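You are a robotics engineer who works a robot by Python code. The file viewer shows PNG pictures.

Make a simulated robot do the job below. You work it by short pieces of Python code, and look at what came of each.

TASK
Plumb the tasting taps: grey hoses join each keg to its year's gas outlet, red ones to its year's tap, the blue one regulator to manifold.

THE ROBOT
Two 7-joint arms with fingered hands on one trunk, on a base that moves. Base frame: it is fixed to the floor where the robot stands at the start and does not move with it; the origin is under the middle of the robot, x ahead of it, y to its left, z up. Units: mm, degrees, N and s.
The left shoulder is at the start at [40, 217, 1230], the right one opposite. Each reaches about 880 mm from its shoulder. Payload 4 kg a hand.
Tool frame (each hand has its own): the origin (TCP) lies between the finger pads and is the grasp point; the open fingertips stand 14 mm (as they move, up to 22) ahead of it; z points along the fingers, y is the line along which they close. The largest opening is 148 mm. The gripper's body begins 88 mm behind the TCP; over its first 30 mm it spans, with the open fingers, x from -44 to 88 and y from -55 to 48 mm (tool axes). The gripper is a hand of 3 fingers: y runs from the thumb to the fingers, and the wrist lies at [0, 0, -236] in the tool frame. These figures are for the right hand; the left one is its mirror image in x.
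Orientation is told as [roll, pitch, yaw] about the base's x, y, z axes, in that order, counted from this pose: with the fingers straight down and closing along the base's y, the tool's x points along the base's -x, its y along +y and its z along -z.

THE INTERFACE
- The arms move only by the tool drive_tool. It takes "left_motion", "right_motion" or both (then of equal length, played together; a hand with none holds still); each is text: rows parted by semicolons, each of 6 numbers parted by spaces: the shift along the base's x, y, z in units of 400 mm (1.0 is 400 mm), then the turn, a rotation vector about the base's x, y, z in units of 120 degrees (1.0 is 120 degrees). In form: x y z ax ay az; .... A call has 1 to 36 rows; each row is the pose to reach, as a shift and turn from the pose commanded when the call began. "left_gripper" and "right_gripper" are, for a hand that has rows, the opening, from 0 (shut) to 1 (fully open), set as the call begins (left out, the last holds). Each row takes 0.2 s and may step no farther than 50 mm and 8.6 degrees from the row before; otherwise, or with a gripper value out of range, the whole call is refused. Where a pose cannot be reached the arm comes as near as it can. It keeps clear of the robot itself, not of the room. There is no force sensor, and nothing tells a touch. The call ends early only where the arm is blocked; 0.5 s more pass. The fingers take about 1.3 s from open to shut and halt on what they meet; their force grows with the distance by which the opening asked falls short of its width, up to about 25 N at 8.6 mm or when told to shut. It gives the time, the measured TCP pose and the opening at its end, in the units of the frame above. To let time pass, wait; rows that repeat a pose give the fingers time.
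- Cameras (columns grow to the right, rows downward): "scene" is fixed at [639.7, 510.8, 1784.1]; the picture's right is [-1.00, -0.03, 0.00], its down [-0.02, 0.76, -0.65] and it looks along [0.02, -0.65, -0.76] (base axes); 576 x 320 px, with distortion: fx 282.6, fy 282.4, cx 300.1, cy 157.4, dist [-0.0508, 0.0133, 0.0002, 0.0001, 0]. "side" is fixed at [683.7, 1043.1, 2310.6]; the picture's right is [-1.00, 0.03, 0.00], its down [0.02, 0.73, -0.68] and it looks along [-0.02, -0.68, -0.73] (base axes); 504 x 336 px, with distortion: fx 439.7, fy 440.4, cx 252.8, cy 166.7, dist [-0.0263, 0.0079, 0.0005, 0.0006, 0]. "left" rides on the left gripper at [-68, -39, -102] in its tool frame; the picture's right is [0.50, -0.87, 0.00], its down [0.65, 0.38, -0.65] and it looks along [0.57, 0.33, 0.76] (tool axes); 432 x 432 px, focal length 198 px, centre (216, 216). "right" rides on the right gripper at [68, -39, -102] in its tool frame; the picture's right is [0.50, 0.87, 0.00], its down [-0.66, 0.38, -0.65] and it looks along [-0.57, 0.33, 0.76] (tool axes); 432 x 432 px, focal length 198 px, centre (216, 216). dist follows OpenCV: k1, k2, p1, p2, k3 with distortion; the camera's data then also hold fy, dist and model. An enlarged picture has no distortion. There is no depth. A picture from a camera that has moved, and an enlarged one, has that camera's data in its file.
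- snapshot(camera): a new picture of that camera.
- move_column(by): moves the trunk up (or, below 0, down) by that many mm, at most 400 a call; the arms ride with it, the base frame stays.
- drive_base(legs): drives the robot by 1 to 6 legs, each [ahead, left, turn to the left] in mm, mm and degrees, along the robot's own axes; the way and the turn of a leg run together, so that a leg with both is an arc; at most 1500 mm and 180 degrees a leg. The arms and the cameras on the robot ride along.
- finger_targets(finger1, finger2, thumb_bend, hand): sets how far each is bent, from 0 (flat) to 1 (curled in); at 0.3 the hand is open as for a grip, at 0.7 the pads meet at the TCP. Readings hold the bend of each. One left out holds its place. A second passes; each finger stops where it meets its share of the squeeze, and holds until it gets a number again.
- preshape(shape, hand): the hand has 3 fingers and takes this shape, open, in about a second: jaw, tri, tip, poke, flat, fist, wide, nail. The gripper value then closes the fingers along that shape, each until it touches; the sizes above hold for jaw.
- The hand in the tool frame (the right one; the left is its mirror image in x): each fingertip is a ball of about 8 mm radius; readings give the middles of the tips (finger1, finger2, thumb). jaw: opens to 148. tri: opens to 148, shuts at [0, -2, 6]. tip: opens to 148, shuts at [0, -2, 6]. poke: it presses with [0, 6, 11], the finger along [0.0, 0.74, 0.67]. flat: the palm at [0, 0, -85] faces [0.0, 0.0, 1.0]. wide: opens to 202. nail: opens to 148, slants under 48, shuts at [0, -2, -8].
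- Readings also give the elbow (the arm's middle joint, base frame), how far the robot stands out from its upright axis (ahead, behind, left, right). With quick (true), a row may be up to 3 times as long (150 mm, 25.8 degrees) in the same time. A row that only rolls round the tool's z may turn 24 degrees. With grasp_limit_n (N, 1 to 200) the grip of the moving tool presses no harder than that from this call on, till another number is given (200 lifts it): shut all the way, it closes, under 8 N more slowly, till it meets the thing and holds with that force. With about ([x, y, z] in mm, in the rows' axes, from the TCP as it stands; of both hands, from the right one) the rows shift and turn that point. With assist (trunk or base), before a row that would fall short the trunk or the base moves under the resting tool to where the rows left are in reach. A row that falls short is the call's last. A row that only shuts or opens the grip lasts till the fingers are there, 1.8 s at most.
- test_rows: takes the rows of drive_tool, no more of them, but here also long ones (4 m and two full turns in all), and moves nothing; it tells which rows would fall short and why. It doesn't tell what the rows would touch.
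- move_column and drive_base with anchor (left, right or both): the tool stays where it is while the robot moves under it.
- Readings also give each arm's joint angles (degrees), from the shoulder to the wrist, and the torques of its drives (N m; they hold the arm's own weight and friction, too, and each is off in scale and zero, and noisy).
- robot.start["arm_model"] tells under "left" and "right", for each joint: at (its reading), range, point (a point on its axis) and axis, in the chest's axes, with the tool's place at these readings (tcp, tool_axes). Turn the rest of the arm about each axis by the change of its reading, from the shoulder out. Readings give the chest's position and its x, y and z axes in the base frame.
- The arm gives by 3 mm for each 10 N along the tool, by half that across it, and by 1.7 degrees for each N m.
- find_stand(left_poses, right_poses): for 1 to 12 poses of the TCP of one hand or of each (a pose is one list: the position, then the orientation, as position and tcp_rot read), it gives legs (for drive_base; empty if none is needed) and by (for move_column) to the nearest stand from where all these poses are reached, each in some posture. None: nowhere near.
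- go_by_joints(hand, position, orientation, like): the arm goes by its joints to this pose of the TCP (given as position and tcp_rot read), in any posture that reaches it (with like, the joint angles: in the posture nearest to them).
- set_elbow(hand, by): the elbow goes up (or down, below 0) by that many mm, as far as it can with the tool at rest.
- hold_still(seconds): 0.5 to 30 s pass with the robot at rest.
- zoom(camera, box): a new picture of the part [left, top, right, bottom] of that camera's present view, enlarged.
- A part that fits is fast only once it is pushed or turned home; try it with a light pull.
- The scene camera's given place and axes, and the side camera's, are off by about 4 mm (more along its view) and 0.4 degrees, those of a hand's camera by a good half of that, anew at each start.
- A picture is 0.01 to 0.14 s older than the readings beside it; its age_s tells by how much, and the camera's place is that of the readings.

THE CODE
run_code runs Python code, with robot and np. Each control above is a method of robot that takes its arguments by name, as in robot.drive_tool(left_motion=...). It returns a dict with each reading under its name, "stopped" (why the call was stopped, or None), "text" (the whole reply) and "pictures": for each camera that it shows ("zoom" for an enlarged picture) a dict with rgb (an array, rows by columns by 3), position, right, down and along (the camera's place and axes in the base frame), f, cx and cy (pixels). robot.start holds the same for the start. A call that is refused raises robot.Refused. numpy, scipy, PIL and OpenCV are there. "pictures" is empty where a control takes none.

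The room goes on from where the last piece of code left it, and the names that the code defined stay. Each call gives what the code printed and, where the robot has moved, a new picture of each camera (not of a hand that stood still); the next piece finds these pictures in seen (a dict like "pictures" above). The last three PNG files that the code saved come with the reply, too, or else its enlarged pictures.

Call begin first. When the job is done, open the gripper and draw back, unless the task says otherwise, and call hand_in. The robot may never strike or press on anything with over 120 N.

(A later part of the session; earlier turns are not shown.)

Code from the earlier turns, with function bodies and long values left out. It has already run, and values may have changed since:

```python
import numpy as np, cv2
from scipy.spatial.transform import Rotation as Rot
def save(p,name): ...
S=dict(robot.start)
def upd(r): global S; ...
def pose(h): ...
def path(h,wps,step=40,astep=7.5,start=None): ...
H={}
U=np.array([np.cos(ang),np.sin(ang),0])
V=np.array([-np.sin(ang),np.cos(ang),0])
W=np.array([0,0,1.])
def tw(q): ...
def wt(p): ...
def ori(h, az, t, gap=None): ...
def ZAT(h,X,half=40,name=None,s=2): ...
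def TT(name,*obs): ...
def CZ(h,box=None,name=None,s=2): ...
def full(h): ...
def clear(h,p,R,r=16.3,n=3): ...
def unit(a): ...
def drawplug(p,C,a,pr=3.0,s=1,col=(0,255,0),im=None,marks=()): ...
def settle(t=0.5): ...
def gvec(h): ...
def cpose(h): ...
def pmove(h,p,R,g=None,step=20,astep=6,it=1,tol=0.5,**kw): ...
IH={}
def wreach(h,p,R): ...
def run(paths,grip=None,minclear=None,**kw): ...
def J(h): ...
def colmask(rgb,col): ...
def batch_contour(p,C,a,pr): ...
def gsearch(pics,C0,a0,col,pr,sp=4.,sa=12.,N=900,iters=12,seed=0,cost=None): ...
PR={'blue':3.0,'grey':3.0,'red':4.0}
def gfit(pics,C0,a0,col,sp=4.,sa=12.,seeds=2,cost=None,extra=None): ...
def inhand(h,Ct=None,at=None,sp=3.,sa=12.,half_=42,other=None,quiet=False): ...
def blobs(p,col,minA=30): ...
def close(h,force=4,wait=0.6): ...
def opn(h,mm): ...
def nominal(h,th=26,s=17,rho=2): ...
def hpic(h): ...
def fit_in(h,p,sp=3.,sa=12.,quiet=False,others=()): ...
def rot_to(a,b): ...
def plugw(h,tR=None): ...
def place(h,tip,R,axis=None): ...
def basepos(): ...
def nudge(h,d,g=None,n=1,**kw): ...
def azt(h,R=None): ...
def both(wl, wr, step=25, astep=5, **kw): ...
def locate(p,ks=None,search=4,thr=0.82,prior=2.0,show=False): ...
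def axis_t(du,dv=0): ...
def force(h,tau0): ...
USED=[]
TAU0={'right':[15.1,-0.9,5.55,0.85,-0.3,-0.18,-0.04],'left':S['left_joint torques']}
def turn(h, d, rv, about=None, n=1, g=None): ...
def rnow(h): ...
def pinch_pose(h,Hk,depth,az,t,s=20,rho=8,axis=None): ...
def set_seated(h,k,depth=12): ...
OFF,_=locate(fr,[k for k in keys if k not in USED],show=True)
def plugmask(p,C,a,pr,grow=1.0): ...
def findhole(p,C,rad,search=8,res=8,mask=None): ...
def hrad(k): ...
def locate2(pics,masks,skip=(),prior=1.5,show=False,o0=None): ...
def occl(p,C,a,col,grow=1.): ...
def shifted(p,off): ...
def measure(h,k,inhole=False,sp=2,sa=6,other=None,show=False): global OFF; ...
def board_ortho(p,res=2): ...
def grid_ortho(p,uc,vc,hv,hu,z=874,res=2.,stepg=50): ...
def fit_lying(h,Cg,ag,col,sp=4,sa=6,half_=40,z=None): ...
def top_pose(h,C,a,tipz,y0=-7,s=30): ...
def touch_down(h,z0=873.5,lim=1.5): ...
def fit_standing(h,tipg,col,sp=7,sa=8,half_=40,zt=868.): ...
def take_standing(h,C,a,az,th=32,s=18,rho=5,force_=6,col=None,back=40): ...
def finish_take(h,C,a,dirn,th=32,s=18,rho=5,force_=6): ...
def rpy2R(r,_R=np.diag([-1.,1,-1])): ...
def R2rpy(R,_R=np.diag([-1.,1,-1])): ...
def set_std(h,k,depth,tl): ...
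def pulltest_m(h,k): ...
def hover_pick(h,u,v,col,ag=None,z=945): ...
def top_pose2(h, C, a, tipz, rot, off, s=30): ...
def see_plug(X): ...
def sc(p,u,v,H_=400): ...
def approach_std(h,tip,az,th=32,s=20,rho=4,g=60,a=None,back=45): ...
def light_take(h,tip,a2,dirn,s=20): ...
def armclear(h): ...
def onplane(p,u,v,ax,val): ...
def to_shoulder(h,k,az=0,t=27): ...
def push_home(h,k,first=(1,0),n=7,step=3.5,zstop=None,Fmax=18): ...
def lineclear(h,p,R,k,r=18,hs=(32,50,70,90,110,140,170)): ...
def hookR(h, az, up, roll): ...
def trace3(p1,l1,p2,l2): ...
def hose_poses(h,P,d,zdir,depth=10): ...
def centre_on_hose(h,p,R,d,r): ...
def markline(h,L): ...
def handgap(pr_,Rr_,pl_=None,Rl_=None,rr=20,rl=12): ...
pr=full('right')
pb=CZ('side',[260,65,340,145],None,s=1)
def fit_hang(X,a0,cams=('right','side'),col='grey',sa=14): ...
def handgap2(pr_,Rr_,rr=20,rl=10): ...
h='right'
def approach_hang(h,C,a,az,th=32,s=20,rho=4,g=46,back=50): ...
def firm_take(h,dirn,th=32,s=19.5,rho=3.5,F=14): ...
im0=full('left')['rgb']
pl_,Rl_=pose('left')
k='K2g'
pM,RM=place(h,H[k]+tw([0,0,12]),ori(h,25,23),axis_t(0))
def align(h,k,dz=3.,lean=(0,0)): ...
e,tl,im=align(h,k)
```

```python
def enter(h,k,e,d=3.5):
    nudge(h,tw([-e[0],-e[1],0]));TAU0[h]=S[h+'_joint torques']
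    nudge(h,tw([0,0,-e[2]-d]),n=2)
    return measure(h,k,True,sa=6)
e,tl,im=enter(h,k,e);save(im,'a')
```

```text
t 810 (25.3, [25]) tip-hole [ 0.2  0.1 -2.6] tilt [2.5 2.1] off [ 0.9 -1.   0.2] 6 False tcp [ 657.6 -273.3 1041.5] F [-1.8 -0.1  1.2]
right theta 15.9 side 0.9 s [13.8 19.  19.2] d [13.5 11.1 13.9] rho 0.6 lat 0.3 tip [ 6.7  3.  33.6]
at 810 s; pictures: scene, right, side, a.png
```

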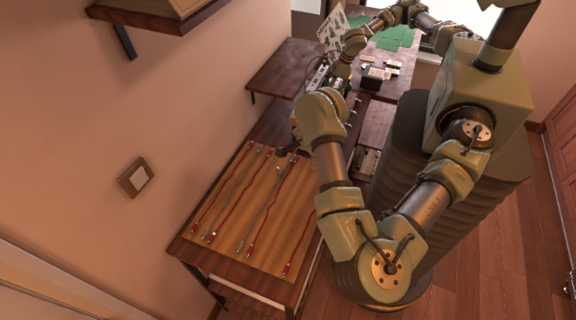

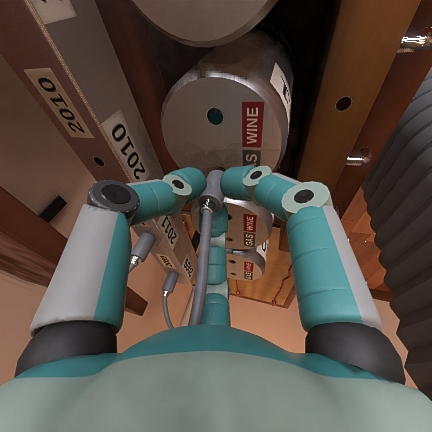

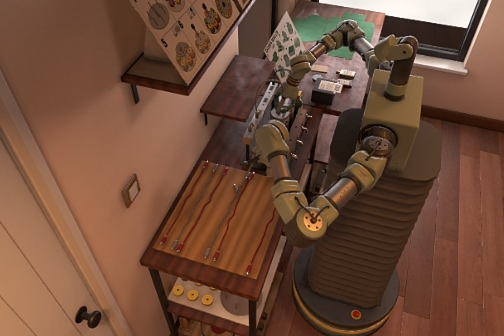

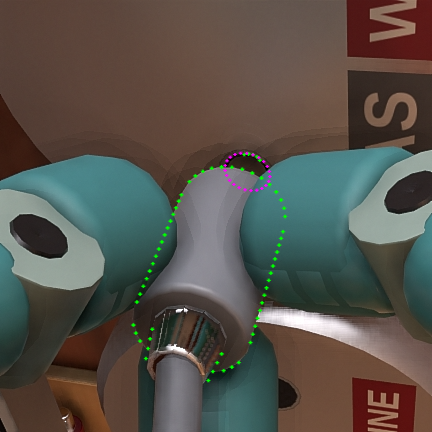

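```python
def push_firm(h,k,tl,n=8,Fmax=18.5):
    nudge(h,tw([0.3*tl[0],0.3*tl[1],-2.5]));close(h,25,0);ims=[];tot=0
    for i in range(n):
        nudge(h,tw([0,0,-4]));e,tl,im=measure(h,k,True,sp=2,sa=5);ims.append(im);F=force(h,TAU0[h])[2]
        if F>Fmax or (e[2]<-11.3 and F>14):break
    return e,F,np.hstack(ims[-3:])
e,F_,im=push_firm(h,k,tl);save(im,'a')
```

```text
gap 15.9 [[11.3, 5.6, 4.3], [-10.9, 6.0, 3.7], [0.3, -12.8, 4.6]]
t 813 (23.0, [17]) tip-hole [ 0.1  0.1 -6.8] tilt [ 2.4 -0.4] off [ 0.9 -0.2  0.3] 6 False tcp [ 657.5 -273.1 1036.8] F [-2.6 -1.2  5. ]
right theta 17.0 side 3.3 s [13.9 20.7 18.5] d [13.7 10.8 12.7] rho 1.1 lat -0.5 tip [ 6.8  2.7 33.1]
t 814 (23.0, [18]) tip-hole [ 0.2  0.1 -7.7] tilt [ 2.9 -0.3] off [ 0.1 -0.6  0.7] 6 False tcp [ 657.4 -272.8 1035.2] F [-2.5 -1.7 10.3]
right theta 16.7 side 3.3 s [13.4 20.1 17.9] d [13.5 11.1 12.5] rho 1.0 lat -0.3 tip [ 6.7  2.3 32.5]
t 814 (23.1, [19]) tip-hole [ 0.5  0.  -8.5] tilt [ 4.1 -0.2] off [ 1.5 -0.4 -0. ] 6 False tcp [ 657.2 -272.6 1033.9] F [-2.8 -1.9 14.1]
right theta 15.6 side 3.6 s [13.1 19.2 17.6] d [13.3 11.2 13.4] rho 0.7 lat -0.1 tip [ 6.5  1.9 32. ]
t 815 (20.3, [15]) tip-hole [  0.7   1.1 -11.7] tilt [4.2 5. ] off [-0.9 -0.3 -0.1] 3 False tcp [ 657.6 -272.4 1029.7] F [-2.  -1.1 12.5]
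right theta 13.3 side -1.0 s [12.7 17.2 17.4] d [12.6 13.  12.3] rho -0.1 lat 1.3 tip [ 5.6  2.3 31.2]
t 816 (19.7, [16]) tip-hole [  0.7   0.9 -12. ] tilt [3.5 4. ] off [ 0.2 -0.7 -0.1] 4 False tcp [ 657.9 -272.4 1029.1] F [-4.  -3.1 20.1]
right theta 14.6 side -0.5 s [13.4 17.6 17. ] d [12.9 13.4 12.5] rho 0.0 lat 1.0 tip [ 5.9  2.5 30.7]
at 816 s; pictures: scene, right, side, a.png
```

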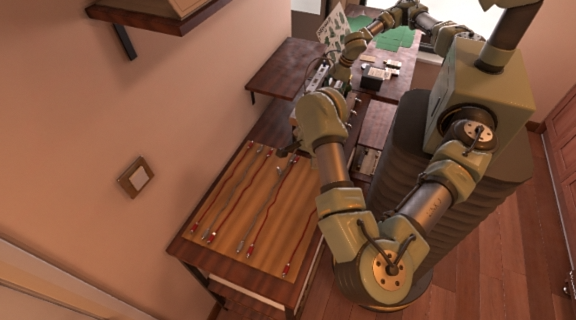

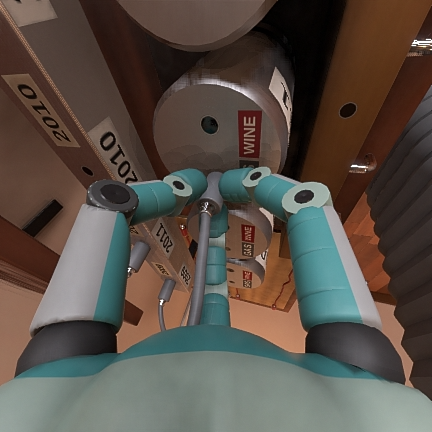

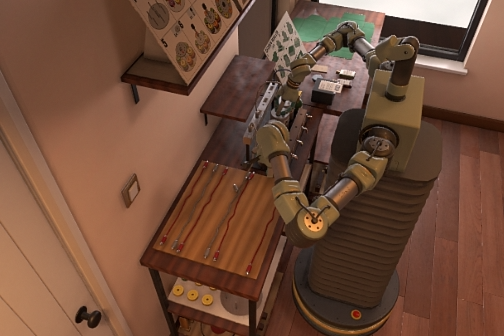

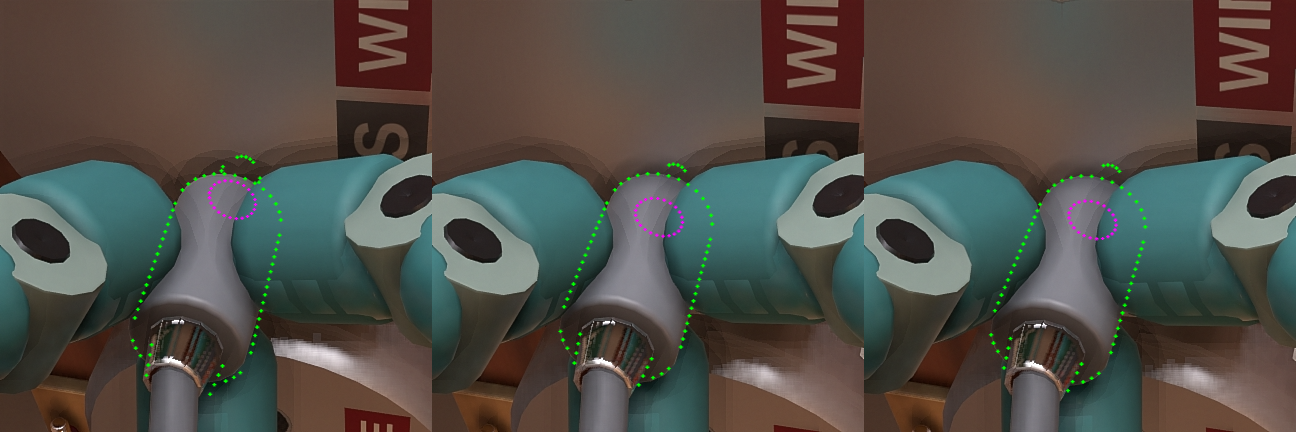

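```python
def pull_release(h,k,F,g=36):
    nudge(h,[0,0,F*0.55],n=2);z0=cpose(h)[0][2];print('unloaded',force(h,TAU0[h]));up_=0
    for i in range(3):
        nudge(h,[0,0,2.5]);up_+=2.5;Fz=force(h,TAU0[h])[2];print('pull',round(cpose(h)[0][2]-z0,1),Fz)
        if Fz<-6:break
    nudge(h,[0,0,min(0,Fz*0.5)]);opn(h,g);set_seated(h,k)
    return measure(h,k,True,sp=2,sa=4)
def withdraw(h,d1=28,d2=70):
    t,R=pose(h);g=R@gvec(h);f=unit([g[0],g[1],0])
    run({h:path(h,[(t-f*d1+W*12,None),(t-f*d2+W*55,None)],14,5)})
e,tl,im=pull_release(h,k,F_);save(im,'a');USED.append(k)
```

```text
unloaded [-0.7  0.4 -0.3]
pull -0.0 -9.8
t 820 (37.4, [50]) tip-hole [  0.1   0.2 -12.2] tilt [1.6 0.5] off [ 0.6 -0.  -0.4] 5 False tcp [ 658.4 -272.9 1030.5] F [ 0.9 -0.3  1.7]
right theta 17.4 side 2.0 s [ 9.2 19.7 17.9] d [22.1 24.5 25.6] rho 0.5 lat -0.4 tip [ 7.   3.3 32.1]
at 820 s; pictures: scene, right, side, a.png
```

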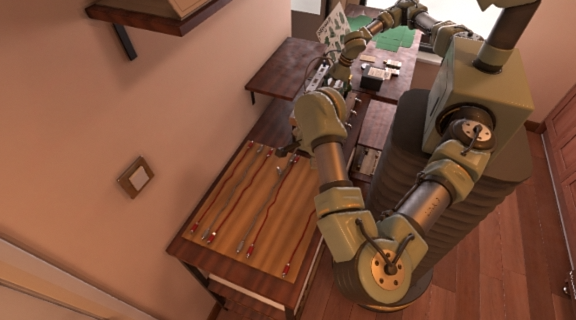

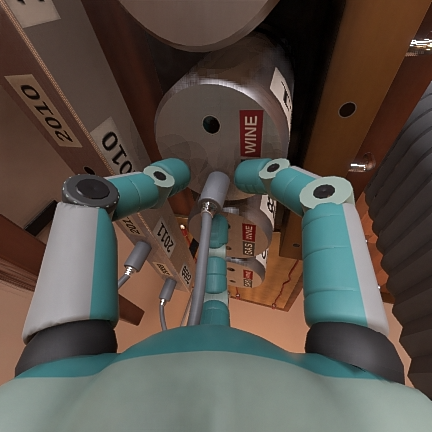

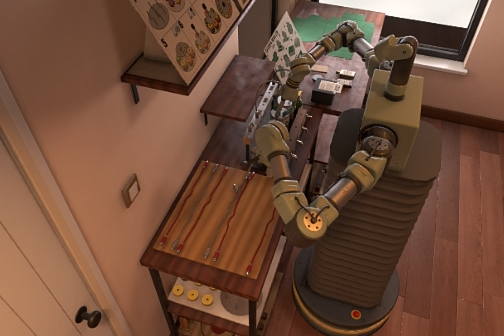

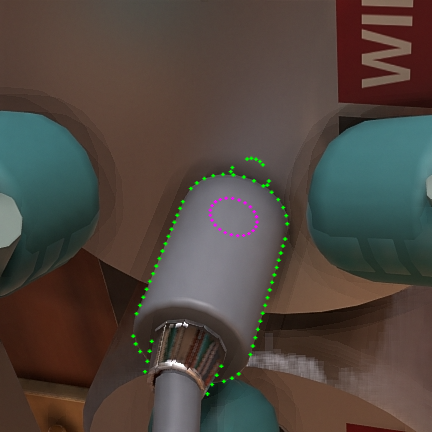

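```python
opn(h,52)
t_,R_=pose(h);g_=R_@gvec(h);f_=unit([g_[0],g_[1],0])
run({h:path(h,[(t_-f_*30+W*14,None)],12,5)});im0=full(h)['rgb']
run({h:path(h,[(t_-f_*75+W*50,None)],12,5)});im1=full(h)['rgb']
save(np.hstack([im0,im1]),'a');CZ('side',[230,60,350,180],'b',s=1.3)
```

```text
at 825 s; pictures: scene, right, side, a.png, b.png
```

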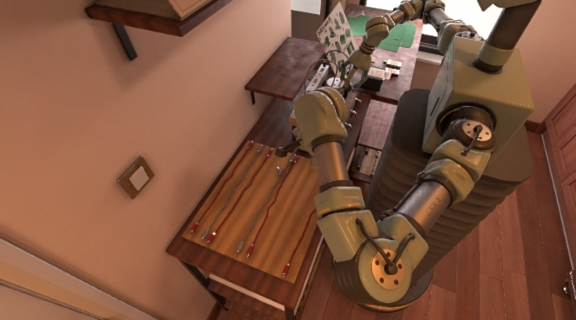

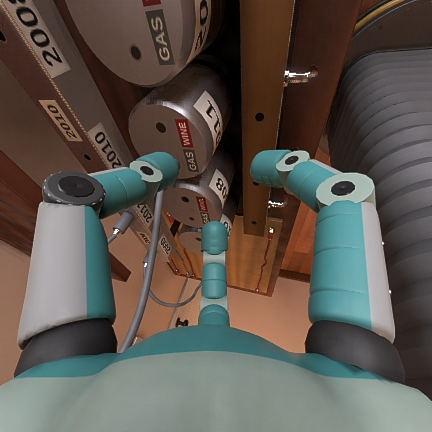

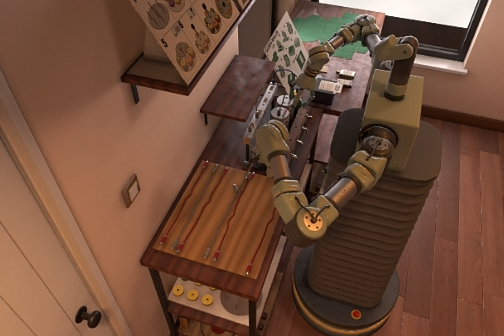

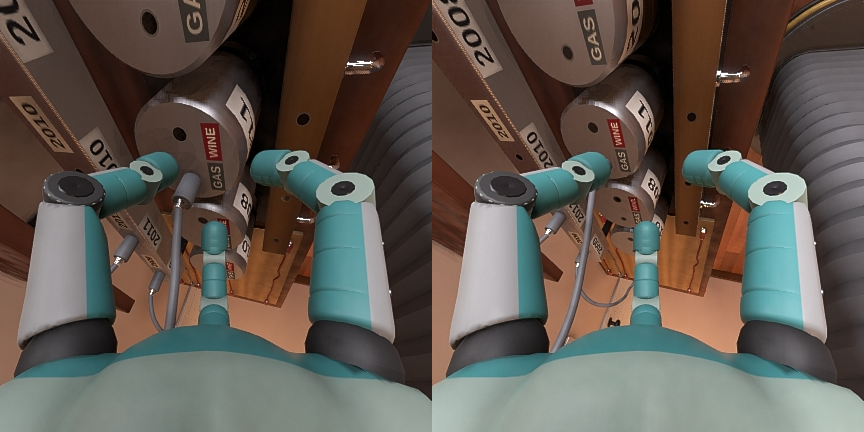

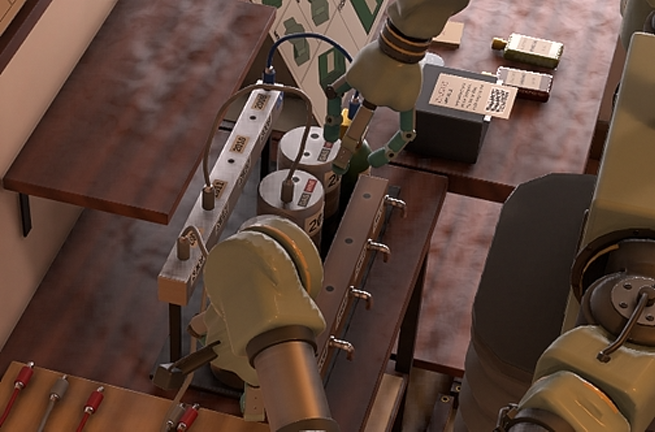

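```python
run({'right':path('right',[(tw([540,-300,1150]),ori('right',50,25))],25,6)})
upd(robot.preshape(shape='nail',hand='left'))
C_,a_,im=hover_pick('left',716,445,'grey')
Cr,ar,imr=fit_lying('left',C_-U*27,V,'red',sp=7,sa=10);save(np.hstack([im,imr]),'a')
```

```text
lying [731.4 441.5 875.9] [-0.041  0.999  0.   ] (49.4, [69])
lying [693.3 439.9 874.8] [-0.054  0.999  0.003] (45.2, [62])
at 831 s; pictures: scene, right, left, side, a.png
```

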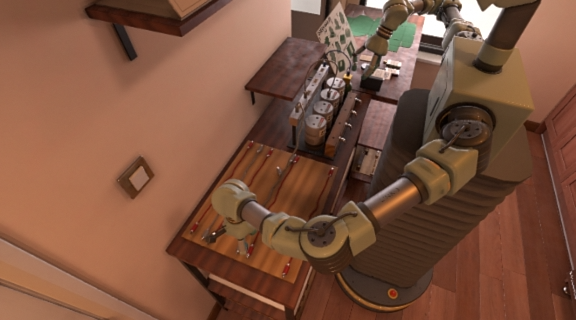

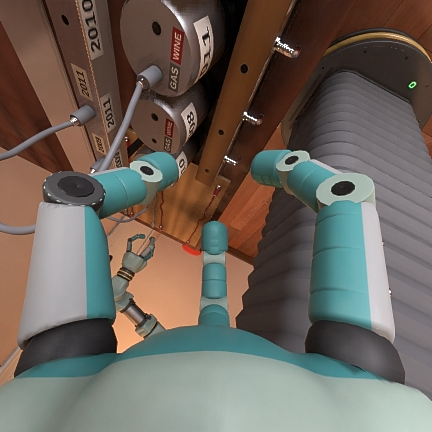

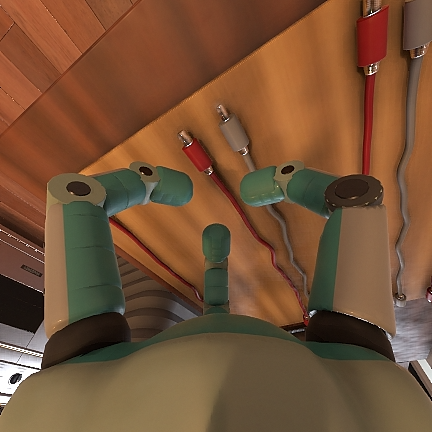

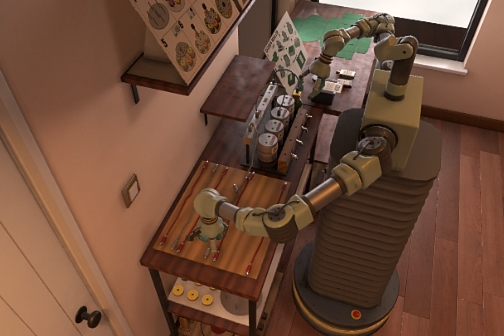

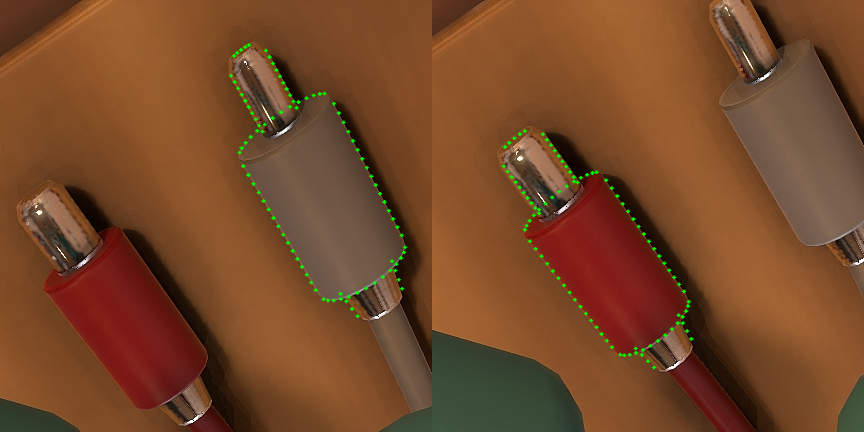

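```python
def pick_board(h,C,a,col,rot=-60,off=-7.0):
    p_,R_=top_pose2(h,C,a,875,rot,off,s=31.5)
    run({h:path(h,[(p_+W*45,R_)],25,7)},grip={h:30/148})
    C,a,im1=fit_lying(h,C,a,col,sp=2,sa=4)
    p_,R_=top_pose2(h,C,a,875,rot,off,s=31.5);pmove(h,p_+W*12,R_,step=15,it=0);print(pmove(h,p_,R_,step=12))
    touch_down(h);im2=CZ(h,[130,130,300,300],None,s=1)['rgb']
    close(h,7,0.5);nudge(h,[0,0,32],n=4);settle(0.5);print(S[h+'_fingertips'])
    im3=CZ(h,[130,130,300,300],None,s=1)['rgb'];return np.hstack([im1,im2,im3])
save(pick_board('left',C_,a_,'grey'),'a')
```

```text
lying [732.5 440.8 875.5] [-0.039  0.999 -0.   ] (31.1, [32])
(np.float64(2.068081462697604), np.float64(0.42967444739469723), None)
touch [740.9 407.  870.3] [-0.2 -0.3  2.6]
gap 2.7 [[-9.9, 4.8, -9.9], [14.2, 8.7, -9.1], [-0.2, -2.4, -8.7]]
[[-10.6, 5.6, -8.7], [14.2, 9.2, -8.4], [-0.2, -2.4, -8.7]]
at 842 s; pictures: scene, left, side, a.png
```

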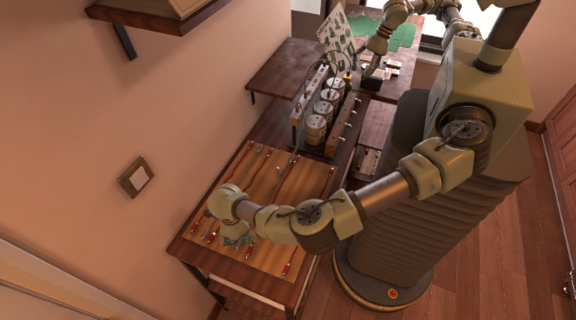

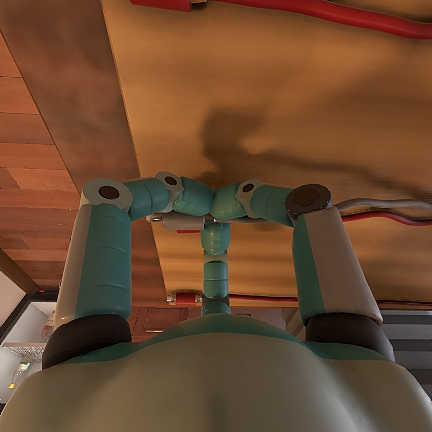

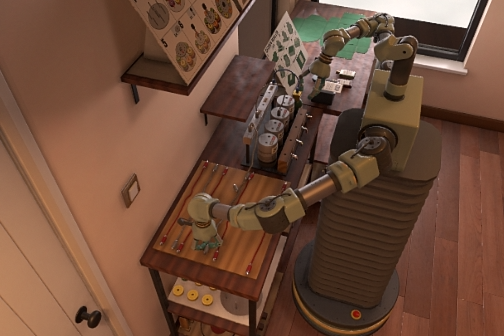

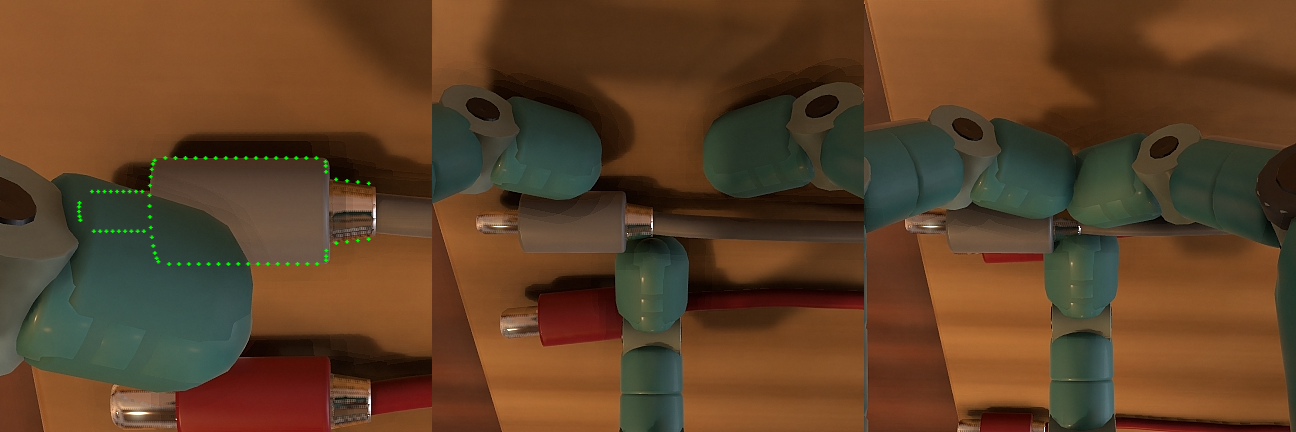

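```python
def leanu(R,deg): return Rot.from_rotvec(-np.radians(deg)*V).as_matrix()@R
Rl=leanu(ori('left',-122,0),20);print(wt(Rl[:,2]))
wps=[(tw([720,470,1000]),Rl),(tw([705,440,1120]),Rl),(tw([690,330,1220]),Rl),(tw([670,260,1290]),Rl),(tw([640,245,1310]),Rl),(tw([612,235,1310]),Rl)]
print([clear('left',*w,n=1) for w in wps])
run({'left':path('left',wps[:2],18,5)});CZ('side',[170,110,320,260],'a',s=1.2)
run({'left':path('left',wps[2:],12,5)});settle(1);CZ('side',[170,110,320,260],'b',s=1.2)
```

```text
[ 3.42020143e-01  1.19786580e-17 -9.39692621e-01]
[[('board', 114.3)], [('wall', 206.1)], [('upshelf', 132.3)], [('upshelf', 115.6)], [('upshelf', 111.1)], [('upshelf', 128.8)]]
at 854 s; pictures: scene, left, side, a.png, b.png
```

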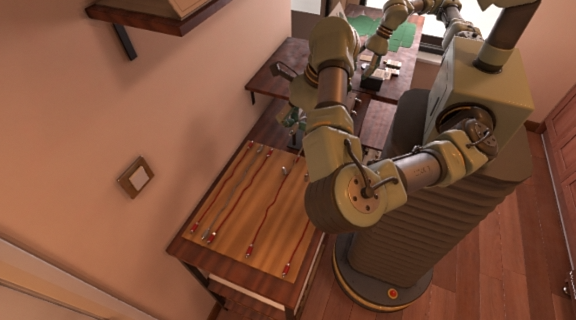

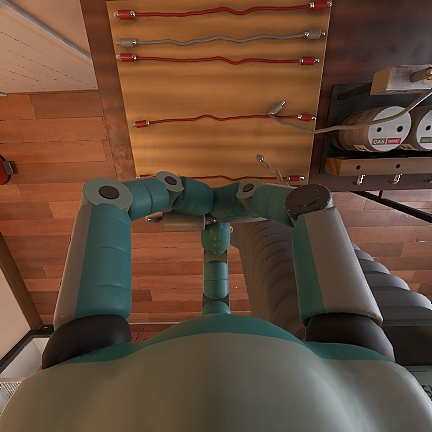

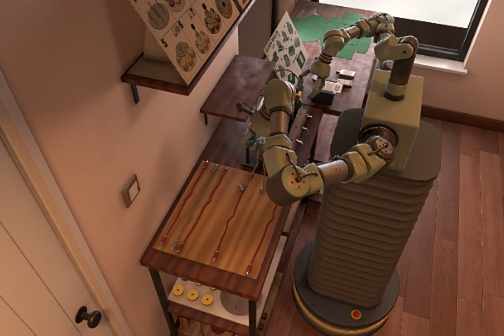

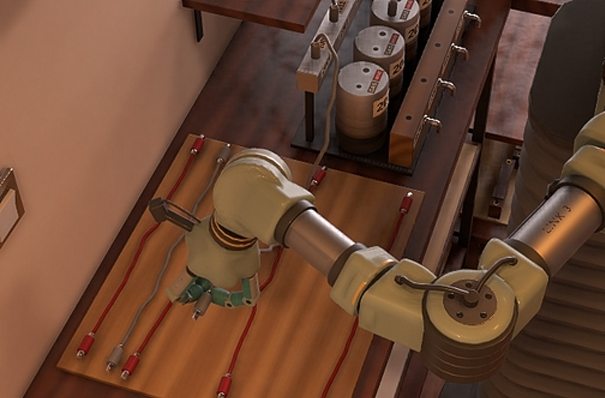

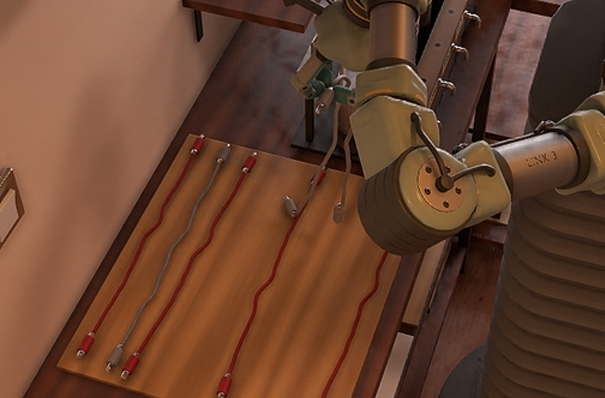

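```python
run({'left':path('left',[(tw([615,330,1285]),Rl)],8,5)})
Rr=ori('right',95,32)
wps=[(tw([540,-120,1150]),ori('right',70,28)),(tw([580,40,1090]),Rr),(tw([605,115,1000]),Rr)]
run({'right':path('right',wps,30,7)},grip={'right':48/148});settle(1)
pr=full('right');pb=CZ('side',[200,150,300,250],None,s=1);save(pr,'a');save(pb,'b')
```

```text
Traceback (most recent call last):
  File "code195", line 5, in <module>
    run({'right':path('right',wps,30,7)},grip={'right':48/148});settle(1)
    ~~~^^^^^^^^^^^^^^^^^^^^^^^^^^^^^^^^^^^^^^^^^^^^^^^^^^^^^^^^
  File "code49", line 9, in run
    return _run0(paths,grip,**kw)
  File "code47", line 14, in run
    if r['stopped'] or msg: raise Short(str(r['stopped'])+' '+' '.join(msg)+' '+str({h:(wt(pose(h)[0]).round(),S[h+'_joint angles']) for h in paths}))
                            ^^^^^^^^^^^^^^^^^^^^^^^^^^^^^^^^^^^^^^^^^^^^^^^^^^^^^^^^^^^^^^^^^^^^^^^^^^^^^^^^^^^^^^^^^^^^^^^^^^^^^^^^^^^^^^^^^^^^^^^^^^
Short: None right hand out of reach, approached as far as the arm can: row 3 (row 3: joint 4 at its end (1 is at the shoulder); short by 11.0 mm and 1.0 degrees) {'right': (array([ 543., -222., 1148.]), [100.8, 69.3, -95.3, 144.3, -112.9, 76.3, 56.7])}
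at 860 s; pictures: scene, right, left, side
```

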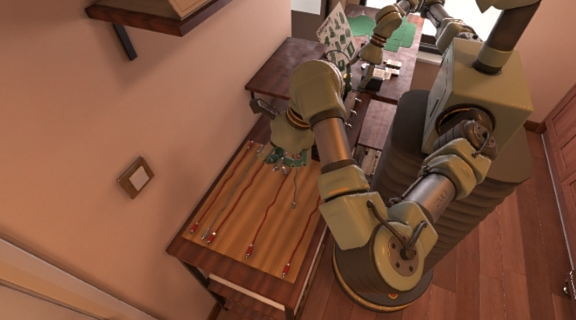

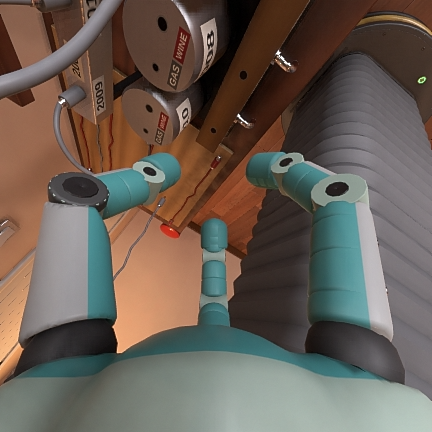

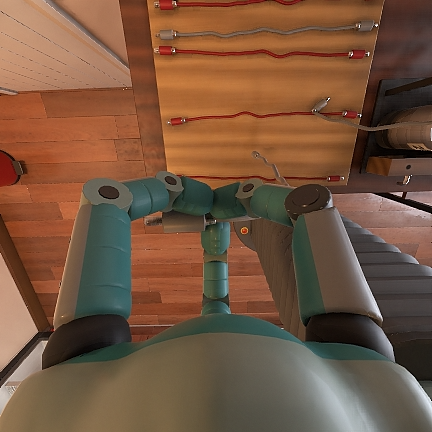

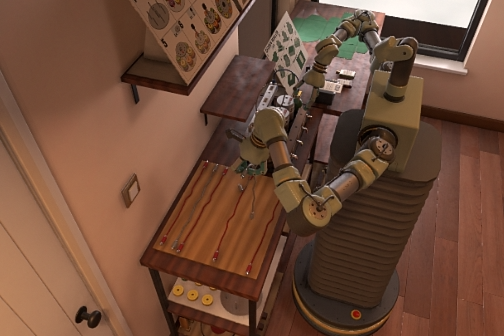

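```python
wps=[(tw([545,-200,1085]),ori('right',65,15)),(tw([555,-60,1075]),ori('right',80,18)),(tw([585,50,1060]),Rr),(tw([605,115,1000]),Rr)]
print([(round(wreach('right',*w)),clear('right',*w,r=32,n=1)) for w in wps])
run({'right':path('right',wps,30,7)},grip={'right':48/148});settle(1)
pr=full('right');pb=CZ('side',[200,160,300,260],None,s=1);save(pr,'a');save(pb,'b')
```

```text
[(292, [('keg1', 75.9)]), (335, [('keg0', 74.0)]), (411, [('keg0', 78.9)]), (471, [('man', 83.7)])]
at 869 s; pictures: scene, right, side, a.png, b.png
```

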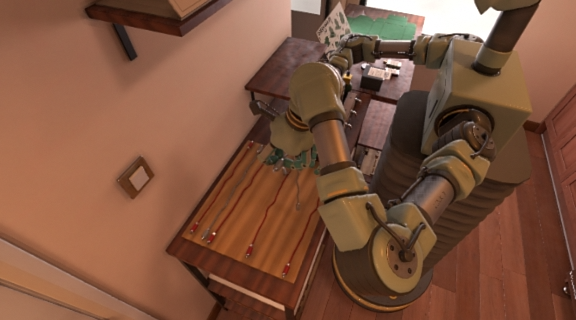

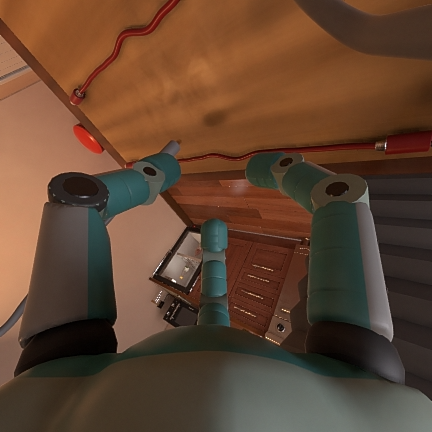

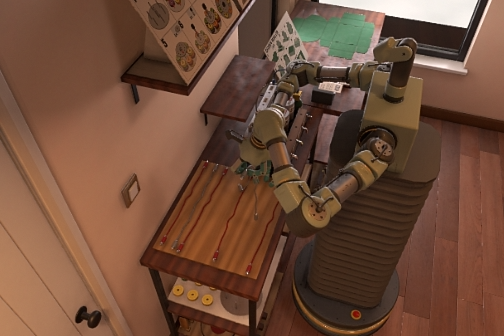

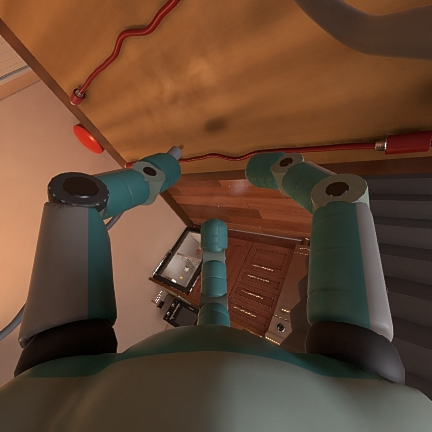

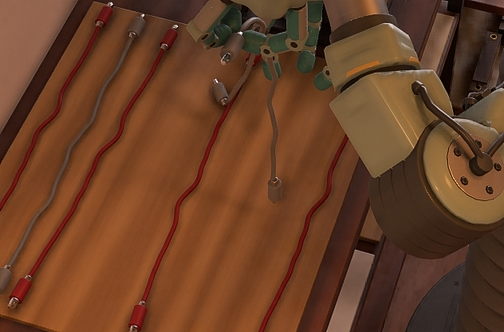

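```python
X=TT('plug',(pr,173,155),(pb,274,190))
dz=X[2]-25-868;print(dz)
run({'left':path('left',[(pose('left')[0]+tw([0,-10,-dz-3]),None)],5,5)});settle(2)
ps=see_plug(tw([wt(X)[0],wt(X)[1]-10,893]))
```

```text
plug [595.1 239.8 920.1] [1.3, 1.3]
27.139962209927944
at 876 s; pictures: scene, left, side, a.png
```

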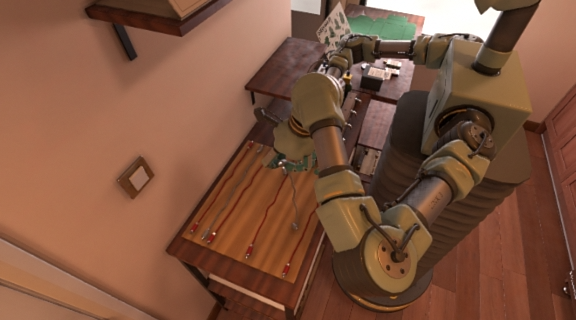

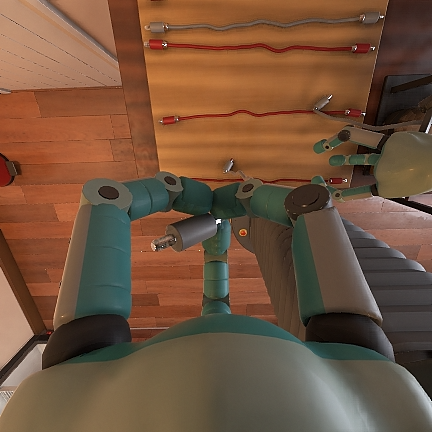

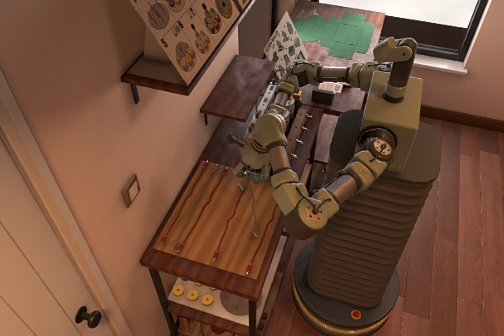

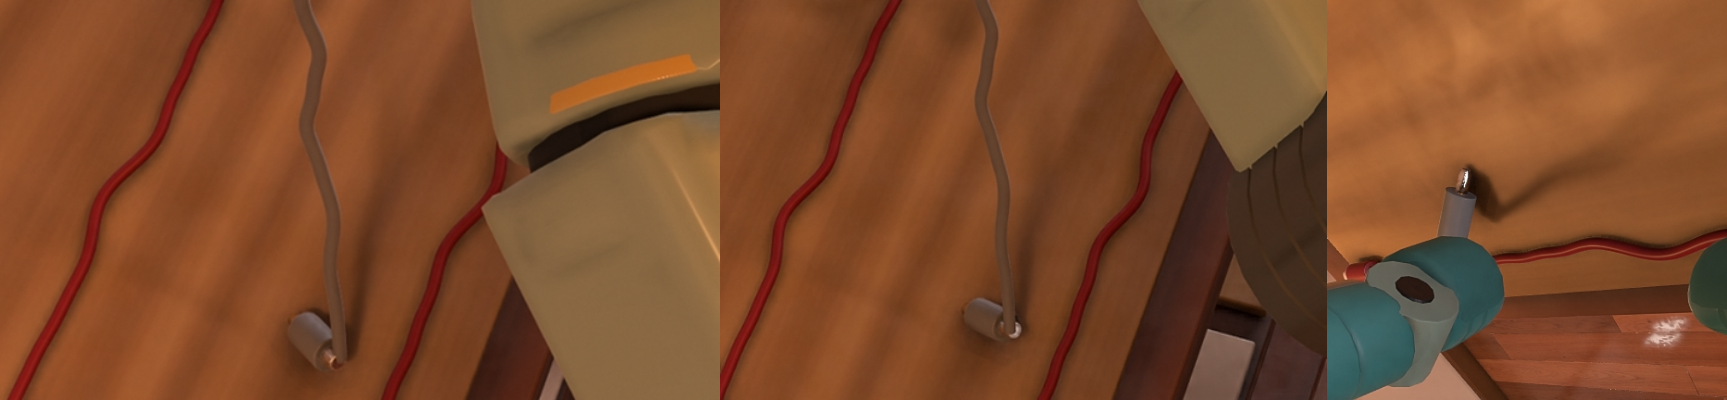

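```python
run({'left':path('left',[(pose('left')[0]+tw([0,-15,14]),None),(pose('left')[0]+tw([0,-55,15]),None)],5,5)});settle(2)
ps=see_plug(tw([600,240,893]))
```

```text
at 883 s; pictures: scene, left, side, a.png
```

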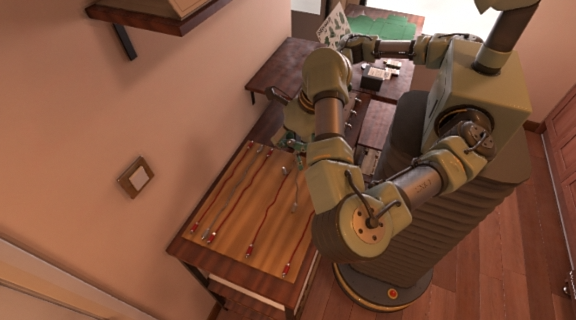

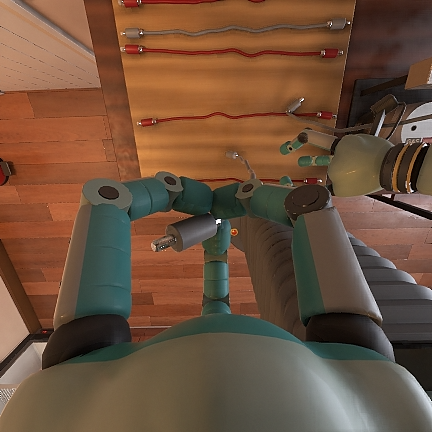

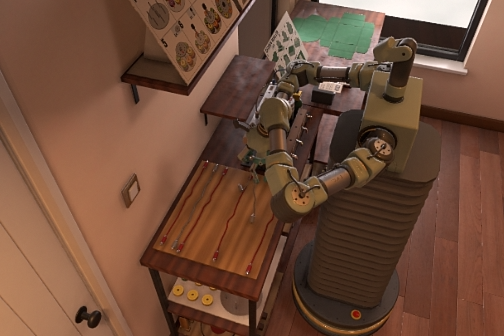

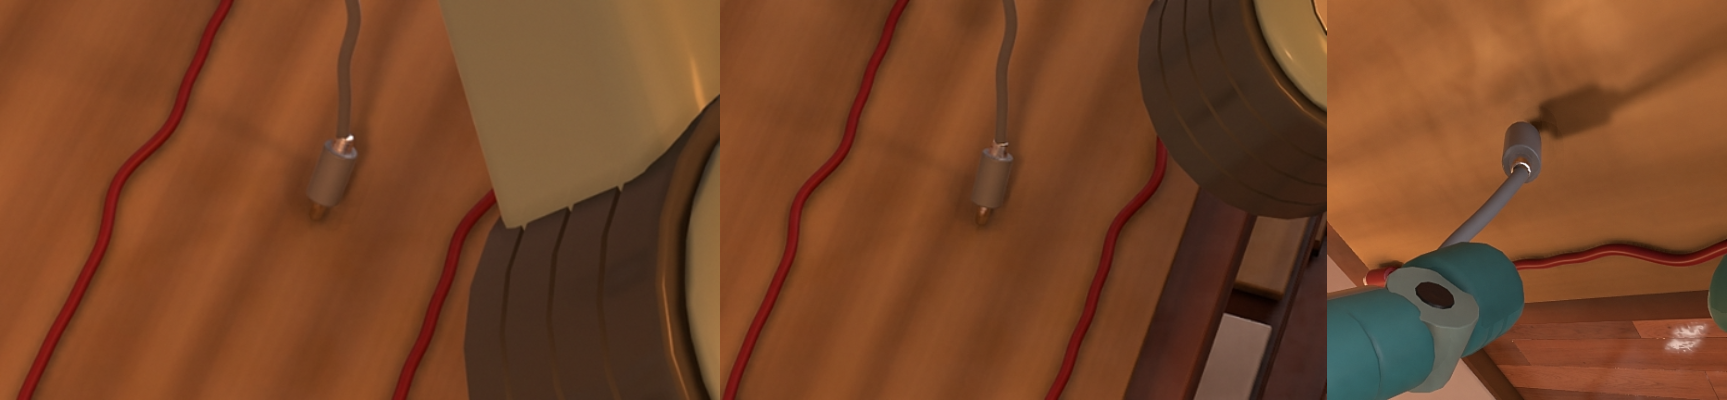

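```python
def fit_standing2(h,tipg,col,ag=None,sp=6,sa=14,zt=868.,cams=('side',)):
    a0=-W if ag is None else ag;C0=np.array(tipg)-12*a0
    pics=[ZAT(h,C0-10*a0,40,None,s=1)]+[ZAT(c,C0-10*a0,{'side':15,'scene':18}.get(c,40),None,s=1) for c in cams]
    cost=lambda C,a:(((C+12*a)[:,2]-zt)/2.)**2*.7
    C,a,n=gfit(pics,C0,a0,col,sp,sa,cost=cost);print('standing tip',wt(C+12*a).round(1),wt(a).round(2),n)
    return C,a,np.hstack([cv2.resize(drawplug(p,C,a,PR[col]),(p['rgb'].shape[1]*432//p['rgb'].shape[0],432)) for p in pics])
k_=ps[1]['rgb'].shape[0]/400;tipg=tw(onplane(ps[1],(982-720)*k_,224*k_,2,868));print(wt(tipg))
C_,a_,im0=fit_standing2('right',tipg,'grey',unit(tw([0.05,0.4,-0.9])))
def cage_plumb(h,C,a,az,th=32):
    o='left' if h=='right' else 'right';tip=C+12*a;E=tip-a*36;E[2]=872
    pg,Rg,dirn=approach_std(h,E,az,th=th,g=60)
    t,R=cpose(h);nudge(h,pg+W*2-t,g=40/148)
    nudge(o,[0,0,44*(1+a[2])+3.5],n=2);settle(1.0)
    nudge(h,[0,0,0],g=30/148);settle(1.0)
    t,R=cpose(h);IH[h]=(R.T@(E+12*W-t),R.T@-W);im=fit_in(h,hpic(h),5,12);print([wt(x).round(2) for x in plugw(h)])
    return dirn,im
dirn,im=cage_plumb('right',C_,a_,95,th=34);save(np.hstack([im0,im]),'a')
```

```text
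[619.86844031 242.49659355 868.        ]
standing tip [621.9 242.8 869.5] [ 0.21  0.52 -0.83] (49.8, [42, 17])
(37.1, [47]) right theta 37.8 side 0.9 s [ 2.3 24.4 22.8] d [16.  23.5 22. ] rho -2.5 lat 0.6 tip [17.2  8.7 27.5]
[array([616.23, 218.02, 871.91]), array([ 0.02, -0.06, -1.  ])]
at 891 s; pictures: scene, right, left, side, a.png
```

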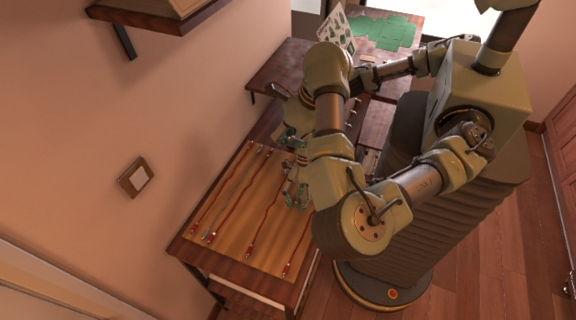

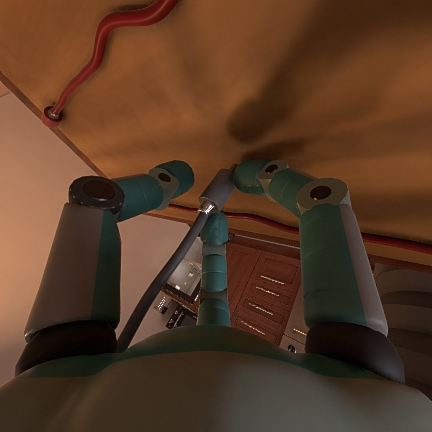

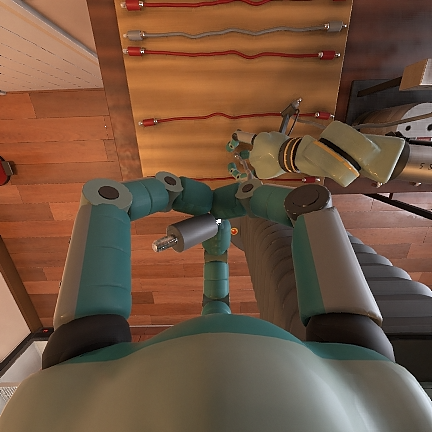

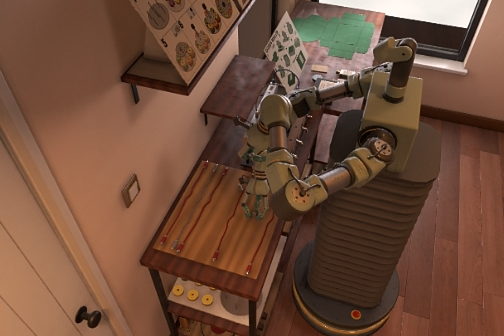

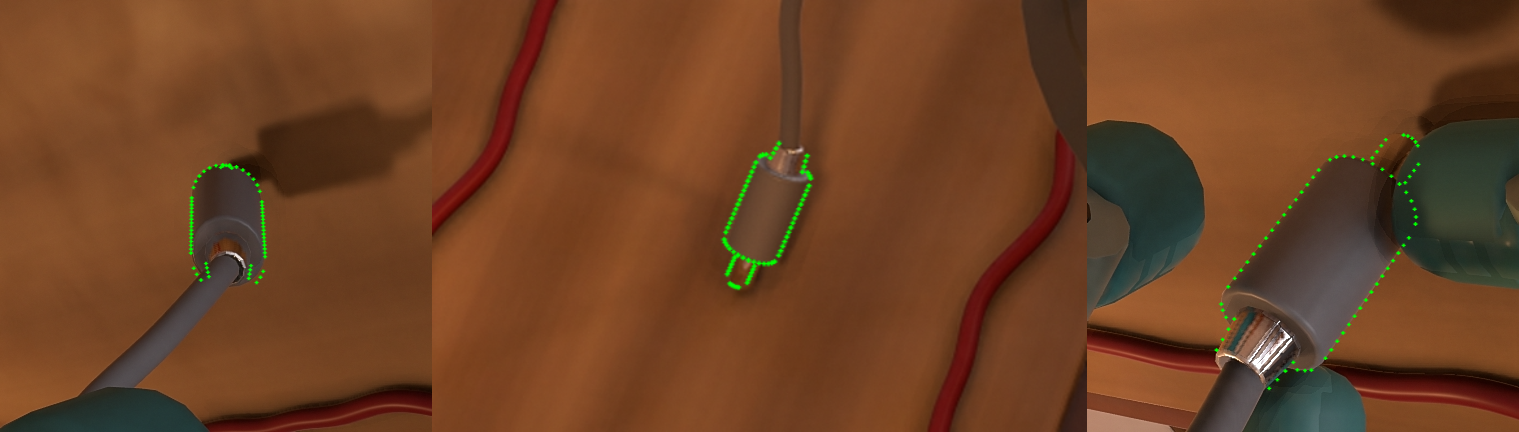

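```python
h='right';save(firm_take(h,dirn,th=36,s=19.5,rho=2),'a')
```

```text
(35.9, [47]) right theta 37.0 side 0.5 s [ 1.7 20.1 19.3] d [18.8 16.5 19.5] rho 2.4 lat -1.5 tip [11.7  8.2 28. ]
gap 15.3 [[12.0, 7.9, 4.8], [-11.4, 6.6, 6.0], [0.1, -15.3, 5.2]]
(25.9, [26]) right theta 24.4 side 2.7 s [ 9.4 17.4 17.4] d [15.6 11.8 14.4] rho 2.2 lat -0.2 tip [ 8.3  3.5 30.7]
gap 14.5 [[10.9, 5.5, 4.2], [-11.7, 5.0, 4.7], [-0.7, -14.8, 5.3]]
(25.7, [20]) right theta 20.2 side 1.5 s [11.9 18.5 17.5] d [14.3 10.9 13.6] rho 2.4 lat -0.1 tip [ 6.4  3.  31.6]
at 900 s; pictures: scene, right, side, a.png
```

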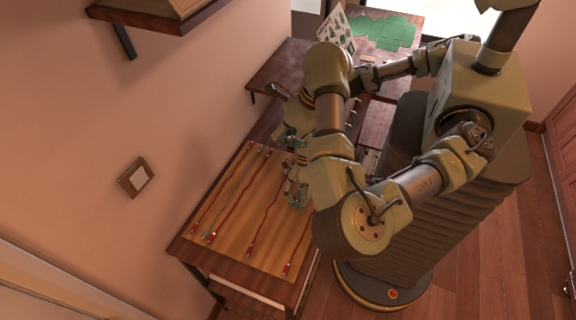

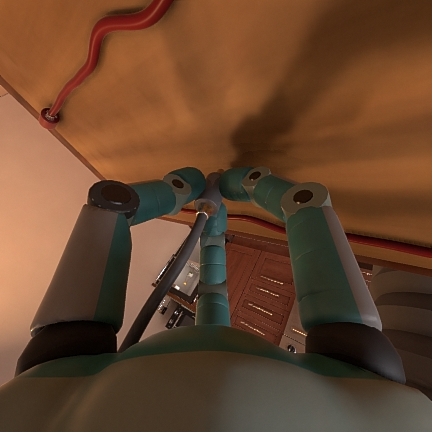

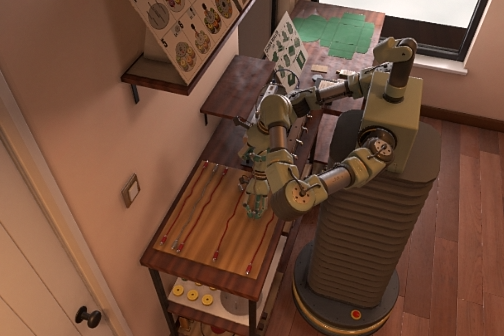

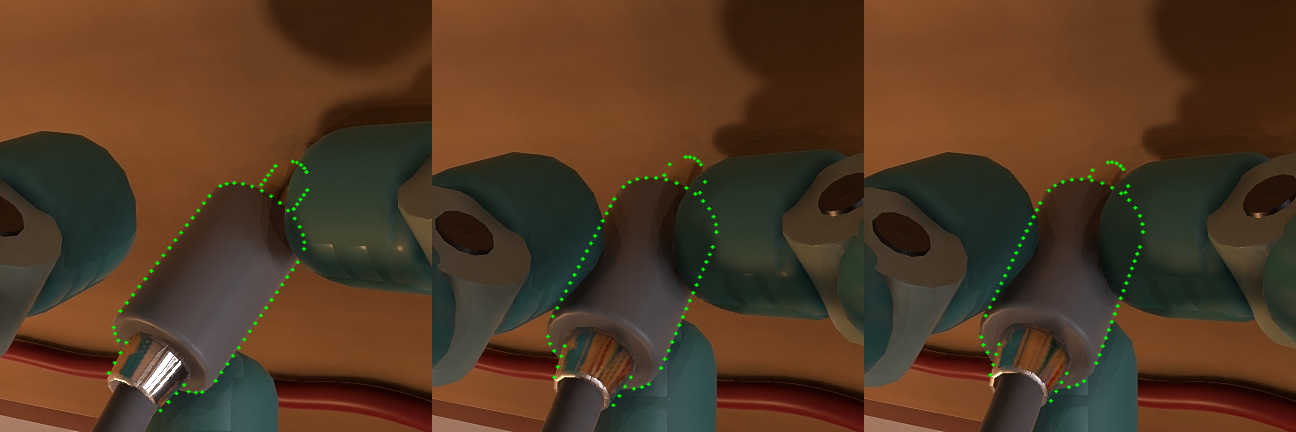

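```python
def lay_left(u=615):
    Rv=ori('left',-122,0);Rr=ori('right',92,22)
    both([(tw([u,320,1230]),None),(tw([u,400,1090]),Rv),(tw([u,420,950]),Rv),(tw([u,420,884]),Rv)],[(tw([u-3,200,960]),Rr),(tw([u-5,175,1000]),Rr),(tw([u-5,160,1010]),Rr),(tw([u-5,160,1010]),Rr)],step=20,astep=5)
    opn('left',70);settle(0.5);im0=full('left')['rgb']
    run({'left':path('left',[(tw([u,425,930]),None),(tw([u,450,1010]),None)],15,5)})
    upd(robot.preshape(shape='jaw',hand='left'))
    return np.hstack([im0,full('left')['rgb'],fit_in('right',hpic('right'),3,10)])
save(lay_left(),'a');CZ('side',[170,120,320,270],'b',s=1.2)
```

```text
(27.5, [23]) right theta 13.2 side 3.5 s [11.  17.  14.9] d [13.2 12.5 13. ] rho 0.6 lat 0.6 tip [ 5.6  0.7 30.8]
at 914 s; pictures: scene, right, left, side, a.png, b.png
```

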